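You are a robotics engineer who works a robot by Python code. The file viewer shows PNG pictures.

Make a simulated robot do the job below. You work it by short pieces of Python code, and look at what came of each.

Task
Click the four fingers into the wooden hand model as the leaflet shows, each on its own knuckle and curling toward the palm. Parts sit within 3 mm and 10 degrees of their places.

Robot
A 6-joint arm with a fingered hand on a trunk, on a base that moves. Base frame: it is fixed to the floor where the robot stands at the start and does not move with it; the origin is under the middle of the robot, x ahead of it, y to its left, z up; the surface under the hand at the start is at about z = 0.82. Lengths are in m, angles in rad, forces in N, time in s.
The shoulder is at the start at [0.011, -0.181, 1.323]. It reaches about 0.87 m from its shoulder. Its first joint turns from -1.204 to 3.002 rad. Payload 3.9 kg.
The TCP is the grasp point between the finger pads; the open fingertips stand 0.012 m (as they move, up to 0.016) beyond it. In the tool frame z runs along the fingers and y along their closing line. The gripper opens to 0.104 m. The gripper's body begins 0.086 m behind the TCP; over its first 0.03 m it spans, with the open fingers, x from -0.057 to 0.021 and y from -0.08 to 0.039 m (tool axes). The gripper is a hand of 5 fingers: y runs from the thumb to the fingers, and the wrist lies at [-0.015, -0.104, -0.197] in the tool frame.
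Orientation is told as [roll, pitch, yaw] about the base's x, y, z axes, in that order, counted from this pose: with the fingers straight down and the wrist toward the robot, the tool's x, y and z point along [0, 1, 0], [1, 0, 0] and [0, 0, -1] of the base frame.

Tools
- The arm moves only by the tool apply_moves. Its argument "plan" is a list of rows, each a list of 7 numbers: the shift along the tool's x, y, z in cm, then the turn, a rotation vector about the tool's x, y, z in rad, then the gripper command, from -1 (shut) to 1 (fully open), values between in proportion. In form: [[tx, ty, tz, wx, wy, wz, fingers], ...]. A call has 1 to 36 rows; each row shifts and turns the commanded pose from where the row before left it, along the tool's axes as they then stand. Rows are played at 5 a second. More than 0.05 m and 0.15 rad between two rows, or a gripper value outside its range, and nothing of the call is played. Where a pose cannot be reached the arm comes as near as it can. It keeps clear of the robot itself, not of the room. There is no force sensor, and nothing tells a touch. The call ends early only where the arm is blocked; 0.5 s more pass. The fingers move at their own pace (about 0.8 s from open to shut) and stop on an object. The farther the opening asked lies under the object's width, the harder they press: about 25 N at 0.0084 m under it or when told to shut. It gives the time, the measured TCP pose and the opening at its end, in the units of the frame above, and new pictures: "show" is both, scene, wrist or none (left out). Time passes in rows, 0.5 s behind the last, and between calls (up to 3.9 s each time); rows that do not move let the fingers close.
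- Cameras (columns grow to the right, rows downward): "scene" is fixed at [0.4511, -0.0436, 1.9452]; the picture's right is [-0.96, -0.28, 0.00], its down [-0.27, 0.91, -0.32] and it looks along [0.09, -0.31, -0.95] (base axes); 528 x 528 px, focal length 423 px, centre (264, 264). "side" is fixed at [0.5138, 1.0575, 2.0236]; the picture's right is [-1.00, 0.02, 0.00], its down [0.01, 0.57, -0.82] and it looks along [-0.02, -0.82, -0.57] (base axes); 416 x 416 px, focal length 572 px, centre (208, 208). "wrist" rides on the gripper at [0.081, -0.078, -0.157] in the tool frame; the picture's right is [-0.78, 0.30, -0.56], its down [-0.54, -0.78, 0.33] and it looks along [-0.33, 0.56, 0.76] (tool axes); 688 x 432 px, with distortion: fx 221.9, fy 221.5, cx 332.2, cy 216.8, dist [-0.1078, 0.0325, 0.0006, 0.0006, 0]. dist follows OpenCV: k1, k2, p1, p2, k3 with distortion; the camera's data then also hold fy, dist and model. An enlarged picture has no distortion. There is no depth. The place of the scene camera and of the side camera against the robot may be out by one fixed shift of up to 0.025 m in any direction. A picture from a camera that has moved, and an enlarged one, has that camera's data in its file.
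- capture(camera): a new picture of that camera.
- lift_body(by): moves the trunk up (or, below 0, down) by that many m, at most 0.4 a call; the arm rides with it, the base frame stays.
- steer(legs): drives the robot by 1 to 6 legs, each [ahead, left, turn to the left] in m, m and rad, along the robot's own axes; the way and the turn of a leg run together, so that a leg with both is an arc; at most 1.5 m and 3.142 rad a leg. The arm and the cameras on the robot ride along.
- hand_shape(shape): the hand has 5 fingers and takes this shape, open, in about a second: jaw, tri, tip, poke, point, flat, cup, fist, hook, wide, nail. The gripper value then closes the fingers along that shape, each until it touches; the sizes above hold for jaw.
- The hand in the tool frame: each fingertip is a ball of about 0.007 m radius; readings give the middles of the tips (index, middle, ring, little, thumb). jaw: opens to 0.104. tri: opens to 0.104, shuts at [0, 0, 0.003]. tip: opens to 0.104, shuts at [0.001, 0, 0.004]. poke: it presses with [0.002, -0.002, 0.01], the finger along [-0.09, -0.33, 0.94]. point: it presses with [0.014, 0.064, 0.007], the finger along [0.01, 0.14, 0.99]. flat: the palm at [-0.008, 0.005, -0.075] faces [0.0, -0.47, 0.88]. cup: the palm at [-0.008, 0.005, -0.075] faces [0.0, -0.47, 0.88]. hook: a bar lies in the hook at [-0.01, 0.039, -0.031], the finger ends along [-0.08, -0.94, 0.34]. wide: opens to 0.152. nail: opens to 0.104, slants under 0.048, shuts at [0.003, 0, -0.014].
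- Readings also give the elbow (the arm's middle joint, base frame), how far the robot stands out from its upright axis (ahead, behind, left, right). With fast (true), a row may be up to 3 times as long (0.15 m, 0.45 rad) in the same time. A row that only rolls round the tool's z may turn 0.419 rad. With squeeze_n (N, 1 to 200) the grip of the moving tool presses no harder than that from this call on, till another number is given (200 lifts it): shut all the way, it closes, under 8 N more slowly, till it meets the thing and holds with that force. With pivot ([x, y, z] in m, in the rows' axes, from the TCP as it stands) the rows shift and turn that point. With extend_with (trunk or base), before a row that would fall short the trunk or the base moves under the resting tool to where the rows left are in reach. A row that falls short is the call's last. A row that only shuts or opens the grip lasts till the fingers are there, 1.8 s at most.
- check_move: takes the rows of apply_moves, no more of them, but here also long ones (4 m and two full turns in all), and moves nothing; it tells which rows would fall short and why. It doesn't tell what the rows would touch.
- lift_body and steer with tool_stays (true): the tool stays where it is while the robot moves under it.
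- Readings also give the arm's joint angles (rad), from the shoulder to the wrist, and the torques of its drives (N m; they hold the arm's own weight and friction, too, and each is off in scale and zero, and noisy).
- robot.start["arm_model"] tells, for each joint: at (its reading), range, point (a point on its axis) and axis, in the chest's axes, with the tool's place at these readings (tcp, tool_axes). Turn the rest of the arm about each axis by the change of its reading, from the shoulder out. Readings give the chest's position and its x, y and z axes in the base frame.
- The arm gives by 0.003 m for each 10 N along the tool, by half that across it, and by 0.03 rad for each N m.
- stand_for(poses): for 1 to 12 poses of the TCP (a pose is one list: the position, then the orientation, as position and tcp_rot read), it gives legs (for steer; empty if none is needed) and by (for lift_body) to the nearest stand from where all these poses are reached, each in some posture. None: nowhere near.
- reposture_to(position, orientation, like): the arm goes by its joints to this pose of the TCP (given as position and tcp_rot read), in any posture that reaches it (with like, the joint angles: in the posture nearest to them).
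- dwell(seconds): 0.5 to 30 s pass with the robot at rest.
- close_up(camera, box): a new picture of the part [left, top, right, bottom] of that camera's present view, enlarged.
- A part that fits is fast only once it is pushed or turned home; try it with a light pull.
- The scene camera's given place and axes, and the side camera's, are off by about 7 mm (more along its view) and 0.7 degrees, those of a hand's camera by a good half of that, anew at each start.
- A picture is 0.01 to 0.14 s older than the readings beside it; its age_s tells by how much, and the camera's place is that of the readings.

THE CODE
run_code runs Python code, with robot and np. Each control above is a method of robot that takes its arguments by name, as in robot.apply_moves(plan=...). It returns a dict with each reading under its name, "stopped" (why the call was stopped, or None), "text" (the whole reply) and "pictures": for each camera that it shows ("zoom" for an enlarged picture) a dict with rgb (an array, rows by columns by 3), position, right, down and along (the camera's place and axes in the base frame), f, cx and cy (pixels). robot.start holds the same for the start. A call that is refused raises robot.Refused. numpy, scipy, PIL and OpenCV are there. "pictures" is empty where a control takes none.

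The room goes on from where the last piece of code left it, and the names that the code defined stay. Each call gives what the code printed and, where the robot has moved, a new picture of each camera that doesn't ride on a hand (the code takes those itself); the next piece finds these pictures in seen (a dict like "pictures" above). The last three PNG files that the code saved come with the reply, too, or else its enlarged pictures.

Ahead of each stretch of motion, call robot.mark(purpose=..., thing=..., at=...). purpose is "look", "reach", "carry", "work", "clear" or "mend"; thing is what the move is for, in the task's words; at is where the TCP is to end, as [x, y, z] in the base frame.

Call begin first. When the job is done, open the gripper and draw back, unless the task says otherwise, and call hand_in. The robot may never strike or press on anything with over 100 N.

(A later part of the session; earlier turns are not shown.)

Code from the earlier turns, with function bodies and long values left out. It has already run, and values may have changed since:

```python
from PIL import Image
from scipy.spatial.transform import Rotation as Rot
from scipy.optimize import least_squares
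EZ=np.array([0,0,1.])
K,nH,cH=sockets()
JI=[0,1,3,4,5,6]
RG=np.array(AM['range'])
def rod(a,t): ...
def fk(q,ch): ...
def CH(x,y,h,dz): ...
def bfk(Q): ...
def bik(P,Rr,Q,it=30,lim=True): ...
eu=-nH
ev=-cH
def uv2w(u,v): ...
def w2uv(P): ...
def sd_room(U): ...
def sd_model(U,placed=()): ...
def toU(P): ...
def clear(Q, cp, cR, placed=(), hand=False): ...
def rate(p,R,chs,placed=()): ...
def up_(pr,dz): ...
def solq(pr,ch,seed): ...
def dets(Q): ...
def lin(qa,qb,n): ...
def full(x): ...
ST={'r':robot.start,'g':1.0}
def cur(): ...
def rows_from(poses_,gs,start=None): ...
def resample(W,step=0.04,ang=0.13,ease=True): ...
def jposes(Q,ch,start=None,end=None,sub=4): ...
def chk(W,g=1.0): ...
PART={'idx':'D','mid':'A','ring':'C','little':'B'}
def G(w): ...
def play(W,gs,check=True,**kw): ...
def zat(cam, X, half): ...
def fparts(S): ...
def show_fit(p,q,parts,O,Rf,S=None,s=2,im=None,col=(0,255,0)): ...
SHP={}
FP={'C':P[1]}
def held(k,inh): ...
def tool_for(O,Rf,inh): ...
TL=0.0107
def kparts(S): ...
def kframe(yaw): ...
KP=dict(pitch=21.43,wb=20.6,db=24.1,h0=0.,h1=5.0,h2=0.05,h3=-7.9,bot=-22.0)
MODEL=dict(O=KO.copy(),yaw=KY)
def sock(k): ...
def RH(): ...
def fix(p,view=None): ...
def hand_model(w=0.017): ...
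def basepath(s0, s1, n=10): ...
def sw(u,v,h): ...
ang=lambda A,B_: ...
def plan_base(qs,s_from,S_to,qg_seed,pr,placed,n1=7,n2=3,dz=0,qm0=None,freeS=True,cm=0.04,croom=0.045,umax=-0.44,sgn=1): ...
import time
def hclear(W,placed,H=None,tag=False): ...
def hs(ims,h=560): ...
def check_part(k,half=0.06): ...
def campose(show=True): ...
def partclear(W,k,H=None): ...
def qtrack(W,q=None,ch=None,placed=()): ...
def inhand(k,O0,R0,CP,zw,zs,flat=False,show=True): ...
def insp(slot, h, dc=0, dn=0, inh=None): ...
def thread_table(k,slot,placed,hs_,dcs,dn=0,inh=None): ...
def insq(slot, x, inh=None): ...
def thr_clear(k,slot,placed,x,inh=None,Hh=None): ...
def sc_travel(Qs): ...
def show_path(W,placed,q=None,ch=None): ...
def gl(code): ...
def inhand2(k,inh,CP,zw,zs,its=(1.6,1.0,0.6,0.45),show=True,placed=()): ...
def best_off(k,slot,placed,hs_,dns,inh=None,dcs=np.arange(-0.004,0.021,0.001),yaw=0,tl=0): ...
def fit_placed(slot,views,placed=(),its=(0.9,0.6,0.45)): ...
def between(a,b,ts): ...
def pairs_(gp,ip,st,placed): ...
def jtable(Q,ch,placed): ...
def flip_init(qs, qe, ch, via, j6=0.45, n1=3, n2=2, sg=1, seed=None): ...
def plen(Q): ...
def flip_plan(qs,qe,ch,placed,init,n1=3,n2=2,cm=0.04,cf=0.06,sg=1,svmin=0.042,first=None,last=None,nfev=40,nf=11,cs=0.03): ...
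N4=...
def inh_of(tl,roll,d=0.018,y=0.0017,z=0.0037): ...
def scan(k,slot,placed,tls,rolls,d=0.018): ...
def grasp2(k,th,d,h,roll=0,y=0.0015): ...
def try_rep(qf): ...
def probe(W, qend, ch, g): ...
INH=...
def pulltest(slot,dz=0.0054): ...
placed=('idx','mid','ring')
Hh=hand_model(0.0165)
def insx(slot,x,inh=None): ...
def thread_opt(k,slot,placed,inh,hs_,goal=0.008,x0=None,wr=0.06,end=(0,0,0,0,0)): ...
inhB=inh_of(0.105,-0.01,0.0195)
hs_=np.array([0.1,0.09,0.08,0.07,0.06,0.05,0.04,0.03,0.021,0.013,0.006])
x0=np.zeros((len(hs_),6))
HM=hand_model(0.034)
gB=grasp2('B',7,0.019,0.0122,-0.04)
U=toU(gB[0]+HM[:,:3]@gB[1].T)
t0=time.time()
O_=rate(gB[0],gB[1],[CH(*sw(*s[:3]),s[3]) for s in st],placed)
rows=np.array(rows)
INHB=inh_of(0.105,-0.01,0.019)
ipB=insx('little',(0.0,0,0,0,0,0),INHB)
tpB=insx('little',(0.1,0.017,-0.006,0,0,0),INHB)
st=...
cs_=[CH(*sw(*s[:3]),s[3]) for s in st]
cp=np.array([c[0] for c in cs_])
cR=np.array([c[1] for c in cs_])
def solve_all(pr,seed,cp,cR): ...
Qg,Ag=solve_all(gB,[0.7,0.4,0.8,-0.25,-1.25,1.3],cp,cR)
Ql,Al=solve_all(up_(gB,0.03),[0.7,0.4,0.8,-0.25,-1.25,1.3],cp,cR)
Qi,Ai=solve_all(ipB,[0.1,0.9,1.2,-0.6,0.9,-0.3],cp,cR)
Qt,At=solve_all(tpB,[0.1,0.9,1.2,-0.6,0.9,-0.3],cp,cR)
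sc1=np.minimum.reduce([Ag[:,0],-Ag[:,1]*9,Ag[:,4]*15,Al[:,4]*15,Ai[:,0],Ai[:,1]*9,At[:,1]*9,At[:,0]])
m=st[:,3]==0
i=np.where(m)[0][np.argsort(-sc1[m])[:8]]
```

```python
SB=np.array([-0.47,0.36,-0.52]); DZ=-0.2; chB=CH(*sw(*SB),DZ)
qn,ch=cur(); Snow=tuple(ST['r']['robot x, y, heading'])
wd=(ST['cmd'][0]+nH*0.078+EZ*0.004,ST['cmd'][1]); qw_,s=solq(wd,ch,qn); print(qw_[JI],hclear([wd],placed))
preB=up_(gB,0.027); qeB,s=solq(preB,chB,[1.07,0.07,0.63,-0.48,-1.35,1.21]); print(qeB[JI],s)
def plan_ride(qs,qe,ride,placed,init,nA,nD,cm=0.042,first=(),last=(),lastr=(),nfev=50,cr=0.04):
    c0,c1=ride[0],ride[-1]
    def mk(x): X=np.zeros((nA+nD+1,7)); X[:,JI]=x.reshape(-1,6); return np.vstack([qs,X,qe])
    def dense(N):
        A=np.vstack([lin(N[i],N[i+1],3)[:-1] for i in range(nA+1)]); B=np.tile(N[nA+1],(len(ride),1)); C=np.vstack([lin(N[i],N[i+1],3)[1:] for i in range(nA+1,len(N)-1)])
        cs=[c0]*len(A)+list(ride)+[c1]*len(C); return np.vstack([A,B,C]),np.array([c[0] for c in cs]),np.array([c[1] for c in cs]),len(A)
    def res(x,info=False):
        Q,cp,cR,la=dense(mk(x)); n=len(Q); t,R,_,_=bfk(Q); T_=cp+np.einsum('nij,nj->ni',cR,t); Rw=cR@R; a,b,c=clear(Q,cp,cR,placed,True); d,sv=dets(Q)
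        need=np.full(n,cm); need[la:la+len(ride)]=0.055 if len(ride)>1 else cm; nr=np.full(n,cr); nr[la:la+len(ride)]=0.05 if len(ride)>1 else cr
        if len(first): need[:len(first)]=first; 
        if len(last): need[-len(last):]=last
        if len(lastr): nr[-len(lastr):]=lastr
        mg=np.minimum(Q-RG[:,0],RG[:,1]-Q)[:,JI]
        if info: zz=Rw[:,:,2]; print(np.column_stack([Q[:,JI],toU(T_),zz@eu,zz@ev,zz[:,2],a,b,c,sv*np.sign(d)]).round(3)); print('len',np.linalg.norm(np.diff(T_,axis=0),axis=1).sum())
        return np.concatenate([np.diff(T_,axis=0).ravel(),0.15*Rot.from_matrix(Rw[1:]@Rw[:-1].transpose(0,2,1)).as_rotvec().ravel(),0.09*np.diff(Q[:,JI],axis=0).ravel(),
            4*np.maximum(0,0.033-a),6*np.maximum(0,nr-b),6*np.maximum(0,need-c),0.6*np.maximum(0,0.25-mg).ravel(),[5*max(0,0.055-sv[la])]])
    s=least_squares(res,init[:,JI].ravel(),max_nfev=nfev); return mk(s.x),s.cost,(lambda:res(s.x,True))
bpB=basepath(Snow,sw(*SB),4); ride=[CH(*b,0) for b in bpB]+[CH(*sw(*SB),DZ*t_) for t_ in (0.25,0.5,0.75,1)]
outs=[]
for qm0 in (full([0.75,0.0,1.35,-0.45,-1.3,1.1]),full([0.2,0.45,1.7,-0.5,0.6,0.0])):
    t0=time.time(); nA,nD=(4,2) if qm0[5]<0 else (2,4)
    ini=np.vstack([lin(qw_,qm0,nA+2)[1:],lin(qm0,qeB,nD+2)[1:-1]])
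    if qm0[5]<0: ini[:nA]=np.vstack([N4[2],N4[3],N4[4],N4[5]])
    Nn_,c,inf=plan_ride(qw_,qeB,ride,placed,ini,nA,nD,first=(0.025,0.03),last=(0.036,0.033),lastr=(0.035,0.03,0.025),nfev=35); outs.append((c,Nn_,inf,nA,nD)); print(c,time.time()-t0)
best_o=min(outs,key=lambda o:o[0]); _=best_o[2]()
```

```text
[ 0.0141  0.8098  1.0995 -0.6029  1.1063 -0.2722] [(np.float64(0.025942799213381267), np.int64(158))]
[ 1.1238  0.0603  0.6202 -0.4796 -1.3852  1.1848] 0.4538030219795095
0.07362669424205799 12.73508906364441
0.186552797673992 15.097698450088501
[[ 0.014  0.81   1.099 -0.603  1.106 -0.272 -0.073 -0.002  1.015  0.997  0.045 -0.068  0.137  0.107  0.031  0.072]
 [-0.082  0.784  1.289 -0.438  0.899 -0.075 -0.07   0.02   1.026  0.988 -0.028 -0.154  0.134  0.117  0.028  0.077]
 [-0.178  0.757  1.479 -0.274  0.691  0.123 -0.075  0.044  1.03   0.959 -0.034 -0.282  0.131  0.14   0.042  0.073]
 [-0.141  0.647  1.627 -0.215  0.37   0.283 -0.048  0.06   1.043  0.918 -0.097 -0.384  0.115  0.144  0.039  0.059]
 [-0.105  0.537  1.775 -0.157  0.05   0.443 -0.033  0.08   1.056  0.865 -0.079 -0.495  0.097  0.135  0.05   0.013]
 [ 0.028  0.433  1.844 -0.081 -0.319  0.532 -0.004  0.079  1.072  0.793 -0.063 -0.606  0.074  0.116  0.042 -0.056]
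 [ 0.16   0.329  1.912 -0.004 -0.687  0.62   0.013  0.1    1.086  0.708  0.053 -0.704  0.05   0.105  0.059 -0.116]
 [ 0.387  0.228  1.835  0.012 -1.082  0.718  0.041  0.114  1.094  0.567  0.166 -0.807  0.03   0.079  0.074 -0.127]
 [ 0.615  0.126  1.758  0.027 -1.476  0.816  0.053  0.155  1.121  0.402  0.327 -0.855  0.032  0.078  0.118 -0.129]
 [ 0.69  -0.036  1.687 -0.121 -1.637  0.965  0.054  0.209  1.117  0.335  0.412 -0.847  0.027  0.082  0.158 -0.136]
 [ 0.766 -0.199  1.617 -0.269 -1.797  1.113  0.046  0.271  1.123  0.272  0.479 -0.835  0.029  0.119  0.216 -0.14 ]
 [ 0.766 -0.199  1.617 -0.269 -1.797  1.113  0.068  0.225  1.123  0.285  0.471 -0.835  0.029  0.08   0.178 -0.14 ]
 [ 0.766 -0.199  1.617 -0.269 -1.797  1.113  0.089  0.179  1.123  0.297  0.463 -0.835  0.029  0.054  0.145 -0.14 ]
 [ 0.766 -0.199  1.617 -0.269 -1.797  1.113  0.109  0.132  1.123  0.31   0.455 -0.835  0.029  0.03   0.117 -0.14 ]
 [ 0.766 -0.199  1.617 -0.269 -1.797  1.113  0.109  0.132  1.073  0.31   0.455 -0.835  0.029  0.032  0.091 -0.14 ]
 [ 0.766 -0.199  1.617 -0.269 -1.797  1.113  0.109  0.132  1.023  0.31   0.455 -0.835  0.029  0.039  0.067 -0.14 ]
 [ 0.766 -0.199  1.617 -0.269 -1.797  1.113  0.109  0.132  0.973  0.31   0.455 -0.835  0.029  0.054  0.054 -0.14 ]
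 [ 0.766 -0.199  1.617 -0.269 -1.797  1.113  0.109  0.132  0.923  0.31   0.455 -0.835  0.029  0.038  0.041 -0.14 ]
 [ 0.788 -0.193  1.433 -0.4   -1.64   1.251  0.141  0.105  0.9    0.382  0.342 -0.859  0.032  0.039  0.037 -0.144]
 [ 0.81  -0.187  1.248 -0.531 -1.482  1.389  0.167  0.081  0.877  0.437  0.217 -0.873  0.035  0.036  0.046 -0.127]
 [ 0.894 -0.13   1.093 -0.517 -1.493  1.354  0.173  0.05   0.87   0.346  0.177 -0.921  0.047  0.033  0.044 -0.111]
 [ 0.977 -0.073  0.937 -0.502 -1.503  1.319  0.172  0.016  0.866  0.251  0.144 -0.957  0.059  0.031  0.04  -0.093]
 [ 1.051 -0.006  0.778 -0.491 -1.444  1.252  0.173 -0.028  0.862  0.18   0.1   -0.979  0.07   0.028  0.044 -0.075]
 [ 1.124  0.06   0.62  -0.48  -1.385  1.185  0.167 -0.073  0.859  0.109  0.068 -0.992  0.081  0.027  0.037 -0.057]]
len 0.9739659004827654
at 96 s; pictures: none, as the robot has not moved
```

```python
HMo=hand_model(0.034); HMB=np.vstack([hand_model(0.0165)[:-1],np.repeat(held('B',INHB)[::2],3,0),hand_model(0.0165)[-1:]])
def plan_arm(qs,qe,ch,placed,init,cm=0.04,first=(),last=(),firstr=(),lastr=(),nfev=40,cr=0.04,cs=0.033,wj=0.09):
    n0=len(init)
    def mk(x): X=np.zeros((n0,7)); X[:,JI]=x.reshape(-1,6); return np.vstack([qs,X,qe])
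    def dense(N): return np.vstack([lin(N[i],N[i+1],3)[:-1] for i in range(len(N)-1)]+[N[-1:]])
    n=2*n0+3; need=np.full(n,cm); nr=np.full(n,cr); need[:len(first)]=first; nr[:len(firstr)]=firstr
    if len(last): need[-len(last):]=last
    if len(lastr): nr[-len(lastr):]=lastr
    cp=np.tile(ch[0],(n,1)); cR=np.tile(ch[1],(n,1,1))
    def parts(Q,cp,cR):
        t,R,_,_=bfk(Q); a,b,c=clear(Q,cp,cR,placed,True); return t,R,a,b,c
    def build(Q,t,R,a,b,c):
        mg=np.minimum(Q-RG[:,0],RG[:,1]-Q)[:,JI]
        dR=R[1:]@R[:-1].transpose(0,2,1); w=0.5*np.stack([dR[:,2,1]-dR[:,1,2],dR[:,0,2]-dR[:,2,0],dR[:,1,0]-dR[:,0,1]],1)
        return np.concatenate([np.diff(t,axis=0).ravel(),0.15*w.ravel(),wj*np.diff(Q[:,JI],axis=0).ravel(),4*np.maximum(0,cs-a),6*np.maximum(0,nr-b),6*np.maximum(0,need-c),0.6*np.maximum(0,0.25-mg).ravel()])
    def res(x): Q=dense(mk(x)); return build(Q,*parts(Q,cp,cR))
    def jac(x):
        Q=dense(mk(x)); P=parts(Q,cp,cR); r0=build(Q,*P); eps=1e-4; J=np.zeros((len(r0),len(x))); PP=[]
        for j in JI:
            Qp=Q.copy(); Qp[:,j]+=eps; PP.append([p2-p1 for p1,p2 in zip(P,parts(Qp,cp,cR))])
        for i in range(n0):
            w=np.zeros(n); w[2*i+1:2*i+4]=(0.5,1,0.5)
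            for m,j in enumerate(JI):
                Qp=Q.copy(); Qp[:,j]+=eps*w; J[:,i*6+m]=(build(Qp,*[p+d*w.reshape((-1,)+(1,)*(p.ndim-1)) for p,d in zip(P,PP[m])])-r0)/eps
        return J
    s=least_squares(res,init[:,JI].ravel(),jac=jac,max_nfev=nfev); N=mk(s.x); return N,dense(N),s.cost
HM=HMB; RET={}
for S_,dz in (((-0.42,0.33,-0.51),0),((-0.44,0.34,-0.5),-0.06),((-0.47,0.36,-0.52),-0.2)):
    c_=CH(*sw(*S_),dz); q1,_=solq(preB,c_,[1.0,0.07,0.63,-0.48,-1.3,1.25]); q2,_=solq(tpB,c_,[0.1,0.9,1.6,-1,0.7,0.4]); outs=[]; t0=time.time()
    for via in ((0.13,0.1,1.0),(0.07,0.12,1.1),(0.1,0.0,1.13)):
        ini=flip_init(q1,q2,c_,uv2w(*via[:2])+EZ*via[2],n1=3,n2=3); N_,Q_,c=plan_arm(q1,q2,c_,placed,ini,first=(0.03,0.033),firstr=(0.025,0.03,0.035),last=(0.033,0.03),nfev=80); outs.append((c,N_,Q_))
    print(S_,dz,[round(o[0],4) for o in outs],time.time()-t0); c,N_,Q_=min(outs,key=lambda o:o[0]); RET[dz]=(S_,N_,Q_,c); print(plen(Q_)); jtable(Q_,c_,placed)
```

```text
(-0.42, 0.33, -0.51) 0 [np.float64(0.1617), np.float64(0.0412), np.float64(0.1533)] 4.968542098999023
(np.float64(0.493), np.float64(3.71), np.float64(6.86))
[[ 0.777  0.034  0.619 -0.552 -1.102  1.402  0.167 -0.073  0.859  0.109  0.068 -0.992  0.053  0.02   0.034 -0.059]
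 [ 0.644  0.092  1.087 -0.384 -1.314  1.052  0.142 -0.087  0.923  0.086  0.08  -0.993  0.032  0.014  0.023 -0.107]
 [ 0.51   0.149  1.556 -0.216 -1.525  0.701  0.097 -0.075  0.991  0.062  0.064 -0.996  0.021  0.04   0.039 -0.137]
 [ 0.312  0.279  1.865 -0.146 -1.391  0.638  0.064 -0.1    1.032  0.244 -0.08  -0.967  0.04   0.053  0.045 -0.117]
 [ 0.114  0.409  2.174 -0.077 -1.257  0.575  0.028 -0.083  1.088  0.421 -0.179 -0.889  0.069  0.086  0.039 -0.08 ]
 [-0.067  0.809  2.219  0.083 -1.016  0.713  0.016 -0.108  1.111  0.476 -0.233 -0.848  0.137  0.11   0.071 -0.043]
 [-0.248  1.209  2.265  0.242 -0.775  0.851  0.009 -0.079  1.119  0.459 -0.167 -0.872  0.172  0.122  0.044 -0.005]
 [-0.357  1.593  2.234  0.283 -0.647  0.976  0.015 -0.079  1.132  0.385 -0.257 -0.887  0.182  0.121  0.052  0.023]
 [-0.465  1.977  2.203  0.324 -0.52   1.102  0.025 -0.055  1.135  0.296 -0.335 -0.894  0.169  0.109  0.044  0.046]
 [-0.53   2.129  2.136  0.253 -0.424  1.123  0.041 -0.051  1.133  0.309 -0.408 -0.859  0.158  0.094  0.049  0.05 ]
 [-0.594  2.28   2.069  0.183 -0.328  1.145  0.056 -0.04   1.127  0.325 -0.465 -0.824  0.145  0.078  0.05   0.049]
 [-0.584  2.201  2.047  0.058 -0.253  1.057  0.055 -0.041  1.128  0.418 -0.448 -0.79   0.152  0.081  0.049  0.032]
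 [-0.575  2.123  2.024 -0.066 -0.177  0.97   0.053 -0.042  1.128  0.507 -0.428 -0.749  0.158  0.085  0.047  0.017]
 [-0.525  1.928  2.012 -0.207 -0.083  0.826  0.044 -0.047  1.131  0.631 -0.364 -0.686  0.172  0.097  0.046  0.001]
 [-0.476  1.734  1.999 -0.347  0.011  0.682  0.035 -0.047  1.131  0.745 -0.302 -0.595  0.18   0.107  0.041 -0.007]
 [-0.395  1.504  1.958 -0.474  0.142  0.534  0.03  -0.05   1.134  0.849 -0.234 -0.474  0.182  0.113  0.044 -0.006]
 [-0.315  1.275  1.917 -0.601  0.273  0.386  0.028 -0.042  1.132  0.927 -0.171 -0.333  0.175  0.112  0.04   0.008]
 [-0.233  1.095  1.835 -0.677  0.448  0.246  0.03  -0.037  1.124  0.97  -0.096 -0.222  0.164  0.104  0.037  0.03 ]
 [-0.151  0.915  1.752 -0.754  0.622  0.106  0.035 -0.019  1.113  0.994 -0.008 -0.105  0.148  0.093  0.028  0.061]]
(-0.44, 0.34, -0.5) -0.06 [np.float64(0.0264), np.float64(0.0972), np.float64(0.0223)] 8.985380411148071
(np.float64(0.438), np.float64(3.29), np.float64(4.31))
[[ 0.854  0.056  0.679 -0.507 -1.216  1.318  0.167 -0.073  0.859  0.109  0.068 -0.992  0.065  0.02   0.035 -0.065]
 [ 0.809  0.034  0.724 -0.725 -1.224  1.28   0.156 -0.089  0.875  0.051 -0.137 -0.989  0.059  0.029  0.039 -0.072]
 [ 0.765  0.013  0.769 -0.942 -1.232  1.243  0.146 -0.099  0.897  0.002 -0.338 -0.941  0.048  0.04   0.041 -0.078]
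 [ 0.723  0.015  0.834 -1.079 -1.21   1.185  0.141 -0.111  0.922 -0.005 -0.479 -0.878  0.039  0.039  0.039 -0.084]
 [ 0.681  0.017  0.9   -1.216 -1.188  1.127  0.135 -0.119  0.949 -0.013 -0.61  -0.793  0.03   0.039  0.039 -0.089]
 [ 0.668  0.063  1.166 -1.048 -1.27   0.872  0.114 -0.139  1.011 -0.002 -0.577 -0.817  0.032  0.032  0.034 -0.11 ]
 [ 0.655  0.108  1.432 -0.88  -1.352  0.617  0.09  -0.146  1.07   0.046 -0.552 -0.833  0.036  0.035  0.045 -0.127]
 [ 0.562  0.163  1.593 -0.78  -1.251  0.523  0.082 -0.152  1.084  0.161 -0.592 -0.789  0.03   0.042  0.038 -0.125]
 [ 0.469  0.217  1.754 -0.68  -1.15   0.43   0.073 -0.15   1.105  0.286 -0.628 -0.724  0.032  0.048  0.045 -0.119]
 [ 0.35   0.24   1.843 -0.7   -0.982  0.393  0.064 -0.139  1.11   0.381 -0.691 -0.614  0.032  0.058  0.04  -0.106]
 [ 0.231  0.263  1.933 -0.721 -0.814  0.357  0.054 -0.119  1.118  0.483 -0.722 -0.496  0.035  0.071  0.043 -0.087]
 [ 0.143  0.346  1.953 -0.722 -0.638  0.352  0.052 -0.111  1.123  0.574 -0.727 -0.378  0.054  0.076  0.04  -0.064]
 [ 0.056  0.43   1.973 -0.724 -0.461  0.346  0.05  -0.093  1.125  0.673 -0.686 -0.276  0.074  0.079  0.04  -0.039]
 [ 0.011  0.551  1.955 -0.71  -0.296  0.34   0.054 -0.083  1.131  0.759 -0.624 -0.186  0.099  0.08   0.04  -0.017]
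 [-0.034  0.672  1.938 -0.697 -0.13   0.333  0.054 -0.068  1.132  0.84  -0.528 -0.126  0.119  0.081  0.04   0.003]
 [-0.049  0.774  1.901 -0.701  0.043  0.324  0.056 -0.053  1.133  0.906 -0.415 -0.08   0.133  0.081  0.04   0.021]
 [-0.064  0.877  1.865 -0.706  0.217  0.314  0.052 -0.039  1.13   0.956 -0.287 -0.068  0.144  0.083  0.04   0.034]
 [-0.058  0.953  1.813 -0.73   0.411  0.287  0.047 -0.027  1.123  0.987 -0.148 -0.069  0.152  0.086  0.037  0.044]
 [-0.052  1.029  1.761 -0.753  0.606  0.261  0.035 -0.019  1.113  0.994 -0.008 -0.105  0.159  0.093  0.028  0.046]]
(-0.47, 0.36, -0.52) -0.2 [np.float64(0.0405), np.float64(0.0236), np.float64(0.0319)] 7.524670600891113
(np.float64(0.483), np.float64(3.36), np.float64(4.71))
[[ 1.124  0.06   0.62  -0.48  -1.385  1.185  0.167 -0.073  0.859  0.109  0.068 -0.992  0.081  0.02   0.037 -0.057]
 [ 1.07   0.002  0.705 -0.665 -1.392  1.135  0.165 -0.062  0.874  0.079 -0.096 -0.992  0.072  0.029  0.046 -0.069]
 [ 1.016 -0.056  0.79  -0.85  -1.4    1.086  0.16  -0.048  0.893  0.06  -0.253 -0.966  0.063  0.035  0.043 -0.08 ]
 [ 0.939 -0.085  0.883 -1.036 -1.325  1.059  0.158 -0.048  0.913  0.101 -0.424 -0.9    0.055  0.045  0.039 -0.09 ]
 [ 0.863 -0.113  0.976 -1.222 -1.25   1.032  0.153 -0.043  0.936  0.138 -0.577 -0.805  0.047  0.053  0.04  -0.096]
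 [ 0.828 -0.12   1.104 -1.282 -1.218  0.948  0.142 -0.045  0.973  0.173 -0.646 -0.744  0.043  0.038  0.046 -0.104]
 [ 0.794 -0.127  1.231 -1.342 -1.186  0.863  0.124 -0.046  1.011  0.196 -0.712 -0.674  0.04   0.04   0.039 -0.11 ]
 [ 0.793 -0.097  1.399 -1.241 -1.171  0.712  0.104 -0.061  1.056  0.253 -0.711 -0.656  0.043  0.033  0.04  -0.115]
 [ 0.793 -0.067  1.568 -1.14  -1.157  0.561  0.079 -0.072  1.1    0.319 -0.719 -0.618  0.046  0.039  0.045 -0.117]
 [ 0.716  0.018  1.684 -1.031 -0.979  0.514  0.074 -0.087  1.122  0.45  -0.748 -0.488  0.038  0.032  0.039 -0.102]
 [ 0.639  0.103  1.8   -0.923 -0.8    0.467  0.063 -0.088  1.151  0.576 -0.748 -0.329  0.032  0.038  0.044 -0.084]
 [ 0.517  0.209  1.909 -0.84  -0.634  0.46   0.045 -0.081  1.159  0.67  -0.719 -0.184  0.035  0.053  0.043 -0.064]
 [ 0.394  0.316  2.019 -0.758 -0.468  0.453  0.024 -0.055  1.167  0.769 -0.638 -0.047  0.052  0.063  0.048 -0.039]
 [ 0.322  0.555  1.993 -0.77  -0.274  0.589  0.022 -0.051  1.177  0.837 -0.543  0.067  0.105  0.097  0.038 -0.012]
 [ 0.25   0.794  1.968 -0.782 -0.081  0.726  0.021 -0.034  1.17   0.914 -0.397  0.08   0.135  0.128  0.043  0.009]
 [ 0.282  0.881  1.87  -0.852  0.166  0.757  0.032 -0.024  1.163  0.956 -0.281  0.09   0.145  0.115  0.051  0.03 ]
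 [ 0.315  0.967  1.772 -0.923  0.414  0.789  0.036 -0.025  1.143  0.984 -0.178  0.029  0.153  0.103  0.044  0.047]
 [ 0.398  0.971  1.691 -1.034  0.666  0.793  0.038 -0.016  1.132  0.997 -0.08  -0.013  0.154  0.097  0.04   0.063]
 [ 0.481  0.976  1.611 -1.145  0.919  0.797  0.035 -0.019  1.113  0.994 -0.008 -0.105  0.155  0.093  0.028  0.071]]
at 96 s; pictures: none, as the robot has not moved
```

```python
HM=HMo
st=np.array([(u,v,h,dz) for u in (-0.44,-0.46,-0.48,-0.5,-0.52) for v in np.arange(0.34,0.5,0.02) for h in np.arange(-0.5,0.1,0.05) for dz in (0,-0.06,-0.12,-0.16,-0.2,-0.24) if np.hypot(u+0.15,v-0.582)>0.362])
cs_=[CH(*sw(*s[:3]),s[3]) for s in st]; cp=np.array([c[0] for c in cs_]); cR=np.array([c[1] for c in cs_])
Qg,Ag=solve_all(gB,[0.8,0.4,0.8,-0.25,-1.25,1.2],cp,cR); Ql,Al=solve_all((gB[0]+ev*0.13-eu*0.02+EZ*0.04,gB[1]),[0.8,0.2,0.8,-0.4,-1.25,1.2],cp,cR)
sc1=np.minimum.reduce([Ag[:,0],-Ag[:,1]*9,Ag[:,4]*15,Al[:,2]*12,-Al[:,1]*9]); dist=np.hypot(st[:,0]+0.55,st[:,1]-0.45)+0.3*np.abs(st[:,2]+0.438)
for dz in (0,-0.06,-0.12,-0.16,-0.2,-0.24):
    m=np.where(st[:,3]==dz)[0]; i=m[np.argsort(-(sc1-0.5*dist)[m])[:3]]; print(np.column_stack([st[i],sc1[i],dist[i],Ag[i][:,[1,4]],Al[i][:,[1,2]],Qg[i][:,JI]]).round(3))
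```

```text
[[-0.46   0.38  -0.15   0.     0.352  0.2   -0.047  0.023 -0.108  0.045  0.649  0.451  0.591 -0.236 -1.031  1.462]
 [-0.48   0.38  -0.05   0.     0.346  0.215 -0.039  0.023 -0.102  0.071  0.631  0.542  0.54  -0.165 -1.007  1.487]
 [-0.46   0.38  -0.2    0.     0.324  0.185 -0.036  0.026 -0.104  0.036  0.74   0.395  0.469 -0.309 -0.974  1.46 ]]
[[-0.46   0.38  -0.35  -0.06   0.379  0.14  -0.043  0.027 -0.105  0.032  0.869  0.262  0.516 -0.393 -1.086  1.359]
 [-0.48   0.42  -0.1   -0.06   0.397  0.178 -0.046  0.026 -0.104  0.087  0.688  0.589  0.633 -0.11  -1.112  1.354]
 [-0.46   0.38  -0.3   -0.06   0.383  0.155 -0.055  0.026 -0.11   0.032  0.793  0.318  0.634 -0.334 -1.142  1.35 ]]
[[-0.46   0.38  -0.45  -0.12   0.427  0.118 -0.05   0.028 -0.105  0.047  0.966  0.166  0.562 -0.435 -1.192  1.274]
 [-0.48   0.4   -0.3   -0.12   0.424  0.127 -0.047  0.029 -0.106  0.062  0.93   0.351  0.575 -0.32  -1.192  1.271]
 [-0.48   0.42  -0.25  -0.12   0.421  0.133 -0.047  0.03  -0.107  0.072  0.897  0.44   0.595 -0.252 -1.188  1.252]]
[[-0.48   0.42  -0.3   -0.16   0.452  0.118 -0.05   0.031 -0.107  0.078  0.971  0.392  0.62  -0.286 -1.259  1.202]
 [-0.48   0.4   -0.35  -0.16   0.445  0.112 -0.05   0.03  -0.106  0.068  1.     0.303  0.598 -0.349 -1.26   1.222]
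 [-0.46   0.38  -0.45  -0.16   0.434  0.118 -0.063  0.029 -0.11   0.051  0.971  0.171  0.689 -0.413 -1.31   1.213]]
[[-0.48   0.42  -0.3   -0.2    0.458  0.118 -0.059  0.031 -0.11   0.082  0.993  0.404  0.711 -0.274 -1.362  1.155]
 [-0.48   0.4   -0.35  -0.2    0.452  0.112 -0.059  0.03  -0.109  0.072  1.022  0.311  0.69  -0.337 -1.363  1.172]
 [-0.48   0.42  -0.35  -0.2    0.447  0.103 -0.05   0.031 -0.106  0.077  1.062  0.34   0.605 -0.327 -1.309  1.159]]
[[-0.48   0.4   -0.4   -0.24   0.458  0.097 -0.055  0.031 -0.105  0.072  1.124  0.255  0.641 -0.378 -1.395  1.136]
 [-0.48   0.42  -0.35  -0.24   0.458  0.103 -0.055  0.031 -0.107  0.081  1.1    0.346  0.664 -0.324 -1.396  1.115]
 [-0.48   0.38  -0.45  -0.24   0.454  0.103 -0.053  0.03  -0.101  0.063  1.148  0.166  0.606 -0.429 -1.389  1.162]]
at 96 s; pictures: none, as the robot has not moved
```

```python
SB=np.array([-0.48,0.41,-0.33]); DZ=-0.18; chB=CH(*sw(*SB),DZ); HM=HMo
qeB,s=solq(preB,chB,[1.0,0.35,0.65,-0.3,-1.3,1.2]); print(qeB[JI],s)
bpB=basepath(Snow,sw(*SB),4); ride=[CH(*Snow,DZ*t_) for t_ in (0,0.25,0.5,0.75)]+[CH(*b,DZ) for b in bpB]
qm0,_=solq((uv2w(0.125,0.13)+EZ*0.885,rod(ev,-0.25)@gB[1]),chB,qeB); print(qm0[JI],w2uv(fk(qm0,ride[0])[0]))
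ini=np.vstack([N4[2],N4[4],(N4[4]+qm0)/2,qm0,lin(qm0,qeB,4)[1:-1]])
t0=time.time(); NB,c,inf=plan_ride(qw_,qeB,ride,placed,ini,3,2,first=(0.025,0.03),last=(0.036,0.033),lastr=(0.035,0.03,0.025),nfev=70); print(c,time.time()-t0); _=inf()
```

```text
[ 1.0201  0.3525  0.7035 -0.3098 -1.3741  1.1557] 0.47547969066910684
[ 0.6416 -0.0192  1.5024 -0.6042 -1.6304  1.3041] [[0.021  0.1073 1.065 ]]
0.035443381326989834 6.986999273300171
[[ 0.014  0.81   1.099 -0.603  1.106 -0.272 -0.073 -0.002  1.015  0.997  0.045 -0.068  0.137  0.107  0.031  0.072]
 [-0.078  0.71   1.294 -0.436  0.893 -0.199 -0.067  0.036  1.017  0.996 -0.05  -0.076  0.125  0.094  0.027  0.083]
 [-0.17   0.611  1.489 -0.269  0.681 -0.125 -0.072  0.068  1.014  0.981 -0.118 -0.157  0.109  0.1    0.047  0.089]
 [-0.081  0.468  1.599 -0.193  0.318 -0.078 -0.029  0.07   1.025  0.921 -0.271 -0.28   0.082  0.115  0.041  0.065]
 [ 0.008  0.326  1.71  -0.116 -0.046 -0.031 -0.     0.087  1.031  0.838 -0.299 -0.457  0.048  0.092  0.057 -0.005]
 [ 0.218  0.279  1.689 -0.077 -0.511  0.099  0.04   0.068  1.039  0.658 -0.284 -0.697  0.038  0.064  0.043 -0.086]
 [ 0.428  0.233  1.669 -0.039 -0.977  0.229  0.056  0.074  1.058  0.453 -0.158 -0.877  0.033  0.052  0.056 -0.128]
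 [ 0.603  0.104  1.512 -0.272 -1.271  0.452  0.061  0.089  1.055  0.245 -0.106 -0.964  0.026  0.048  0.056 -0.135]
 [ 0.778 -0.026  1.354 -0.506 -1.564  0.675  0.053  0.124  1.079  0.072 -0.044 -0.996  0.049  0.057  0.084 -0.132]
 [ 0.778 -0.026  1.354 -0.506 -1.564  0.675  0.053  0.124  1.034  0.072 -0.044 -0.996  0.049  0.055  0.069 -0.132]
 [ 0.778 -0.026  1.354 -0.506 -1.564  0.675  0.053  0.124  0.989  0.072 -0.044 -0.996  0.049  0.057  0.061 -0.132]
 [ 0.778 -0.026  1.354 -0.506 -1.564  0.675  0.053  0.124  0.944  0.072 -0.044 -0.996  0.049  0.076  0.054 -0.132]
 [ 0.778 -0.026  1.354 -0.506 -1.564  0.675  0.053  0.124  0.899  0.072 -0.044 -0.996  0.049  0.073  0.054 -0.132]
 [ 0.778 -0.026  1.354 -0.506 -1.564  0.675  0.087  0.131  0.899  0.074 -0.041 -0.996  0.049  0.065  0.066 -0.132]
 [ 0.778 -0.026  1.354 -0.506 -1.564  0.675  0.121  0.14   0.899  0.075 -0.039 -0.996  0.049  0.057  0.077 -0.132]
 [ 0.778 -0.026  1.354 -0.506 -1.564  0.675  0.155  0.15   0.899  0.077 -0.036 -0.996  0.049  0.049  0.107 -0.132]
 [ 0.776  0.033  1.285 -0.509 -1.55   0.79   0.155  0.115  0.882  0.07  -0.041 -0.997  0.053  0.042  0.086 -0.126]
 [ 0.775  0.091  1.216 -0.512 -1.537  0.905  0.152  0.079  0.866  0.067 -0.05  -0.997  0.059  0.04   0.065 -0.119]
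 [ 0.832  0.156  1.1   -0.469 -1.531  0.976  0.157  0.043  0.864  0.051 -0.03  -0.998  0.075  0.037  0.053 -0.106]
 [ 0.889  0.221  0.984 -0.427 -1.526  1.046  0.157  0.005  0.862  0.039 -0.005 -0.999  0.085  0.035  0.042 -0.092]
 [ 0.954  0.287  0.844 -0.368 -1.45   1.101  0.165 -0.033  0.861  0.07   0.028 -0.997  0.096  0.029  0.046 -0.076]
 [ 1.02   0.353  0.704 -0.31  -1.374  1.156  0.167 -0.073  0.859  0.109  0.068 -0.992  0.105  0.027  0.039 -0.059]]
len 0.7950422016117344
at 96 s; pictures: none, as the robot has not moved
```

```python
NB,c,inf=plan_ride(qw_,qeB,ride,placed,NB[1:-1],3,2,cm=0.052,first=(0.025,0.028,0.04,0.045),last=(0.042,0.036,0.033),lastr=(0.035,0.035,0.03,0.025),nfev=60); print(c); _=inf()
qn,ch=cur()
Wd=[ST['cmd'],(ST['cmd'][0]+nH*0.04+EZ*0.001,ST['cmd'][1])]+jposes(NB[:5],ch,start=wd)
W=resample(Wd,step=0.03,ang=0.13); print(len(W))
T=show_path([ST['cmd']]+W,placed); print(chk(W,G(0.036))); print(probe(W,NB[4],ch,G(0.036)))
```

```text
0.03427696679594286
[[ 0.014  0.81   1.099 -0.603  1.106 -0.272 -0.073 -0.002  1.015  0.997  0.045 -0.068  0.137  0.107  0.031  0.072]
 [-0.074  0.704  1.304 -0.438  0.876 -0.202 -0.064  0.038  1.019  0.996 -0.059 -0.071  0.124  0.094  0.025  0.084]
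 [-0.163  0.597  1.508 -0.274  0.646 -0.132 -0.067  0.071  1.018  0.979 -0.135 -0.153  0.106  0.1    0.047  0.09 ]
 [-0.075  0.463  1.627 -0.221  0.273 -0.062 -0.026  0.073  1.034  0.916 -0.284 -0.284  0.081  0.117  0.044  0.058]
 [ 0.013  0.329  1.746 -0.168 -0.101  0.007 -0.001  0.087  1.045  0.828 -0.32  -0.46   0.049  0.099  0.062 -0.013]
 [ 0.226  0.276  1.724 -0.125 -0.547  0.117  0.038  0.067  1.057  0.66  -0.315 -0.683  0.038  0.066  0.052 -0.089]
 [ 0.438  0.224  1.701 -0.083 -0.993  0.227  0.055  0.073  1.078  0.473 -0.195 -0.859  0.032  0.058  0.065 -0.128]
 [ 0.61   0.105  1.55  -0.271 -1.257  0.395  0.064  0.089  1.077  0.283 -0.14  -0.949  0.027  0.048  0.07  -0.135]
 [ 0.782 -0.015  1.398 -0.459 -1.522  0.564  0.061  0.123  1.096  0.112 -0.07  -0.991  0.05   0.057  0.096 -0.135]
 [ 0.782 -0.015  1.398 -0.459 -1.522  0.564  0.061  0.123  1.051  0.112 -0.07  -0.991  0.05   0.049  0.078 -0.135]
 [ 0.782 -0.015  1.398 -0.459 -1.522  0.564  0.061  0.123  1.006  0.112 -0.07  -0.991  0.05   0.05   0.067 -0.135]
 [ 0.782 -0.015  1.398 -0.459 -1.522  0.564  0.061  0.123  0.961  0.112 -0.07  -0.991  0.05   0.07   0.055 -0.135]
 [ 0.782 -0.015  1.398 -0.459 -1.522  0.564  0.061  0.123  0.916  0.112 -0.07  -0.991  0.05   0.078  0.052 -0.135]
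 [ 0.782 -0.015  1.398 -0.459 -1.522  0.564  0.096  0.131  0.916  0.115 -0.066 -0.991  0.05   0.071  0.07  -0.135]
 [ 0.782 -0.015  1.398 -0.459 -1.522  0.564  0.13   0.14   0.916  0.117 -0.062 -0.991  0.05   0.057  0.094 -0.135]
 [ 0.782 -0.015  1.398 -0.459 -1.522  0.564  0.163  0.15   0.916  0.119 -0.058 -0.991  0.05   0.049  0.118 -0.135]
 [ 0.781  0.039  1.317 -0.486 -1.515  0.711  0.162  0.115  0.896  0.102 -0.062 -0.993  0.055  0.04   0.095 -0.128]
 [ 0.779  0.094  1.236 -0.513 -1.507  0.858  0.158  0.077  0.878  0.093 -0.074 -0.993  0.06   0.039  0.069 -0.12 ]
 [ 0.826  0.154  1.12  -0.48  -1.508  0.951  0.161  0.043  0.87   0.071 -0.052 -0.996  0.074  0.034  0.055 -0.108]
 [ 0.874  0.215  1.004 -0.447 -1.509  1.044  0.158  0.006  0.863  0.055 -0.027 -0.998  0.084  0.037  0.042 -0.095]
 [ 0.947  0.284  0.854 -0.379 -1.441  1.1    0.166 -0.033  0.861  0.076  0.016 -0.997  0.095  0.029  0.046 -0.077]
 [ 1.02   0.353  0.704 -0.31  -1.374  1.156  0.167 -0.073  0.859  0.109  0.068 -0.992  0.105  0.027  0.039 -0.059]]
len 0.8004604016653348
25
u v z | q | self room(arm) model(arm) sv | model(hand) room(hand)
[[ 0.007 -0.001  1.012  0.411  0.657  0.702 -0.892  1.257 -0.255  0.12   0.108  0.046  0.059  0.006  0.093]
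 [-0.007 -0.001  1.012  0.335  0.682  0.789 -0.845  1.229 -0.242  0.122  0.109  0.053  0.064  0.007  0.094]
 [-0.036 -0.001  1.013  0.189  0.736  0.94  -0.743  1.174 -0.24   0.128  0.117  0.072  0.07   0.006  0.095]
 [-0.066 -0.001  1.015  0.041  0.798  1.076 -0.626  1.117 -0.264  0.136  0.132  0.096  0.072  0.022  0.105]
 [-0.075  0.011  1.016 -0.039  0.792  1.172 -0.521  1.051 -0.244  0.135  0.131  0.1    0.074  0.026  0.103]
 [-0.078  0.027  1.016 -0.093  0.76   1.259 -0.436  0.973 -0.214  0.131  0.126  0.1    0.078  0.028  0.1  ]
 [-0.077  0.042  1.016 -0.131  0.717  1.344 -0.369  0.882 -0.187  0.126  0.122  0.101  0.082  0.032  0.098]
 [-0.073  0.057  1.017 -0.155  0.664  1.425 -0.317  0.778 -0.16   0.117  0.12   0.104  0.086  0.036  0.098]
 [-0.066  0.07   1.018 -0.162  0.604  1.5   -0.278  0.66  -0.135  0.108  0.118  0.108  0.09   0.042  0.099]
 [-0.056  0.08   1.022 -0.154  0.544  1.568 -0.249  0.529 -0.108  0.098  0.12   0.112  0.089  0.049  0.104]
 [-0.043  0.086  1.027 -0.133  0.484  1.627 -0.228  0.39  -0.081  0.086  0.124  0.117  0.077  0.056  0.113]
 [-0.03   0.089  1.032 -0.1    0.427  1.676 -0.21   0.243 -0.053  0.073  0.133  0.122  0.055  0.06   0.118]
 [-0.016  0.09   1.038 -0.054  0.377  1.714 -0.194  0.09  -0.025  0.06   0.146  0.117  0.026  0.064  0.108]
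 [-0.002  0.088  1.044  0.001  0.336  1.746 -0.153 -0.072 -0.018  0.051  0.165  0.112 -0.008  0.063  0.097]
 [ 0.012  0.085  1.05   0.064  0.307  1.761 -0.143 -0.231  0.026  0.044  0.187  0.106 -0.04   0.061  0.087]
 [ 0.025  0.081  1.055  0.134  0.284  1.766 -0.125 -0.392  0.065  0.039  0.2    0.102 -0.069  0.06   0.077]
 [ 0.036  0.077  1.061  0.21   0.267  1.76  -0.106 -0.552  0.103  0.035  0.194  0.1   -0.092  0.061  0.068]
 [ 0.045  0.075  1.067  0.288  0.252  1.75  -0.09  -0.714  0.143  0.033  0.19   0.104 -0.11   0.062  0.062]
 [ 0.052  0.074  1.073  0.369  0.236  1.728 -0.084 -0.869  0.188  0.032  0.187  0.108 -0.122  0.065  0.058]
 [ 0.057  0.074  1.079  0.451  0.22   1.696 -0.087 -1.017  0.235  0.032  0.184  0.114 -0.128  0.067  0.055]
 [ 0.06   0.076  1.086  0.531  0.197  1.657 -0.107 -1.157  0.288  0.034  0.182  0.123 -0.133  0.07   0.054]
 [ 0.061  0.081  1.091  0.606  0.164  1.608 -0.152 -1.281  0.347  0.037  0.18   0.135 -0.135  0.072  0.055]
 [ 0.062  0.089  1.095  0.676  0.119  1.548 -0.224 -1.388  0.413  0.042  0.176  0.149 -0.138  0.076  0.056]
 [ 0.062  0.104  1.097  0.738  0.057  1.475 -0.331 -1.472  0.488  0.047  0.171  0.167 -0.138  0.085  0.056]
 [ 0.063  0.118  1.096  0.769  0.005  1.422 -0.423 -1.508  0.54   0.049  0.166  0.182 -0.136  0.093  0.055]
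 [ 0.063  0.123  1.096  0.782 -0.015  1.398 -0.459 -1.522  0.564  0.05   0.163  0.188 -0.135  0.097  0.055]]
would fall short: row 14, 15, 16, 17, 18, 19, 20, 21, 22, 23 (row 14: the arm can't take that pose from this posture; short by 0.006 m and 0.052 rad; another posture of the arm reaches the last pose; with extend_with the robot looks for a place from which the rows are in reach)
fingertips at the last pose, as now bent (base frame): [[0.645, -0.179, 1.095], [0.63, -0.187, 1.095], [0.614, -0.191, 1.098], [0.599, -0.197, 1.109], [0.629, -0.157, 1.093]]
["would fall short: row 14, 15, 16, 17, 18, 19, 20, 21, 22, 23, 24, 25, 26, 27, 28, 29, 30 (row 14: the arm can't take that pose from this posture; short by 0.006", "would fall short: row 14, 15, 16, 17, 18, 19, 20, 21, 22, 23, 24, 25, 26, 27, 28, 29, 30, 31, 32, 33 (row 14: the arm can't take that pose from this posture; sh"]
at 96 s; pictures: scene, side
```

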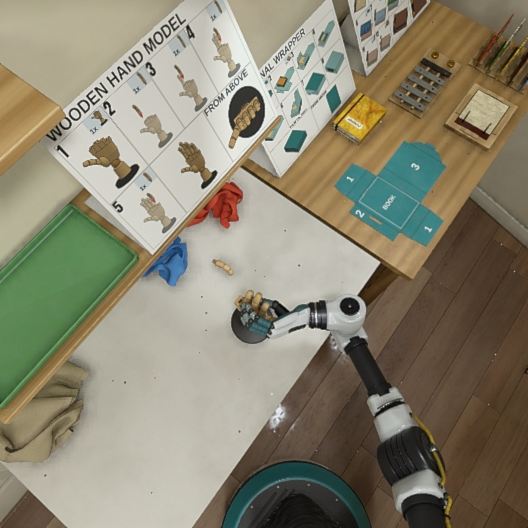

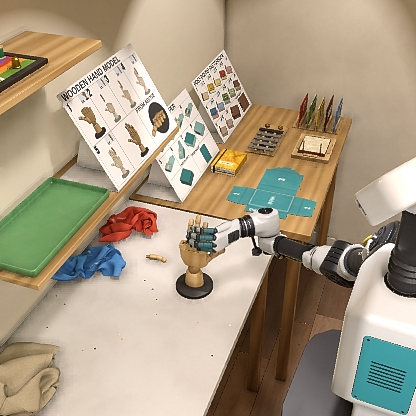

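```python
def ok_rows(W,g,qend=None,ch=None,start=None):
    t=robot.check_move(plan=rows_from(W,[g]*len(W),start))['text']
    return t.startswith('every row'),t.split('\n')[0][:110]
def nullvec(q,ch):
    t,Rc,pts,axs=bfk(q[None]); J=np.concatenate([np.cross(axs,t[:,None]-pts),0.3*axs],2)[0].T; U_,S_,Vt=np.linalg.svd(J); u=U_[:,-1]; u=u*np.sign(u[np.abs(u).argmax()]); return np.r_[ch[1]@u[:3],ch[1]@u[3:]/0.3],Vt[-1]
def biased(W,q0_,ch,eps,wid=3.0):
    T=qtrack(W,q0_,ch); i=np.abs(T[:,-1]).argmin(); u,v=nullvec(full(T[i,:6]),ch); out=[]
    for k,(p,R) in enumerate(W):
        a=eps*np.exp(-0.5*((k-i)/wid)**2)*(k<len(W)-1); out.append((p+u[:3]*a,Rot.from_rotvec(u[3:]*a).as_matrix()@R))
    return out
for eps in (-0.008,-0.005,-0.003,-0.0015,0,0.0015,0.003,0.005,0.008):
    print(eps,ok_rows(biased(W,qn,ch,eps),G(0.036)))
```

```text
-0.008 (False, "would fall short: row 13 (row 13: the arm can't take that pose from this posture; short by 0.016 m and 0.122 r")
-0.005 (False, "would fall short: row 13 (row 13: the arm can't take that pose from this posture; short by 0.013 m and 0.105 r")
-0.003 (True, 'every row is in reach')
-0.0015 (True, 'every row is in reach')
0 (False, "would fall short: row 14, 15, 16, 17, 18, 19, 20, 21, 22, 23 (row 14: the arm can't take that pose from this p")
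0.0015 (False, "would fall short: row 14, 15, 16, 17, 18, 19, 20, 21, 22, 23 (row 14: the arm can't take that pose from this p")
0.003 (False, "would fall short: row 14, 15, 16, 17, 18, 19, 20, 21, 22, 23 (row 14: the arm can't take that pose from this p")
0.005 (False, "would fall short: row 14, 15, 16, 17, 18, 19, 20, 21, 22, 23 (row 14: the arm can't take that pose from this p")
0.008 (False, "would fall short: row 14, 15, 16, 17, 18, 19, 20, 21, 22, 23 (row 14: the arm can't take that pose from this p")
at 96 s; pictures: scene, side
```

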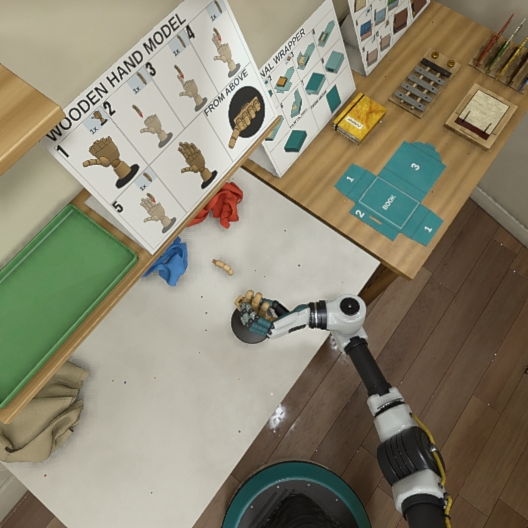

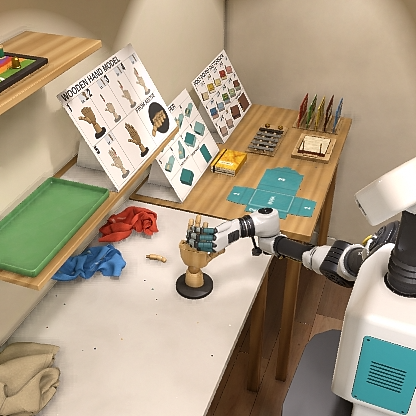

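```python
good=[e for e in np.arange(-0.0045,0.0001,0.0005) if ok_rows(biased(W,qn,ch,e),G(0.036))[0]]; print(np.round(good,4))
Wb=biased(W,qn,ch,float(np.mean(good))); pb=probe(Wb,NB[4],ch,G(0.036)); print(pb)
if all(p.startswith('every') for p in pb):
    robot.mark(purpose='clear',thing='ring finger',at=[float(x) for x in Wb[-1][0]])
    r=play([ST['cmd']]+Wb,G(0.036))
    post_side=zat('side',sock('mid')+0.03*EZ,0.07); post_scene=zat('scene',sock('mid')+0.03*EZ,0.06); ims=[]
    for q in (fix(post_side),fix(post_scene)):
        im=show_fit(q,q,kparts(KP),MODEL['O'],kframe(MODEL['yaw']),None,col=(0,255,255))
        for s_ in placed: im=show_fit(q,q,fparts(SHP[PART[s_]])[1:],sock(s_),RH(),None,im=im)
        ims.append(im)
    Image.fromarray(hs(ims,820)).save('b.png')
    zs,ims=check_part('B'); Image.fromarray(hs(ims,820)).save('a.png')
```

```text
[-0.003  -0.0025 -0.002  -0.0015 -0.001  -0.0005]
['every row is in reach', 'every row is in reach']
t 102.2 stopped None pos [ 0.6325 -0.1692  1.0979] uv [0.0629 0.1221 1.0979] w 0.0365 q [ 0.784 -0.017  1.407 -0.457 -1.529  0.562]
  err mm [-0.7  -1.09  1.69] mrad [ 3.5 -4.1  2.7]
at 102 s; pictures: scene, side, b.png, a.png
```

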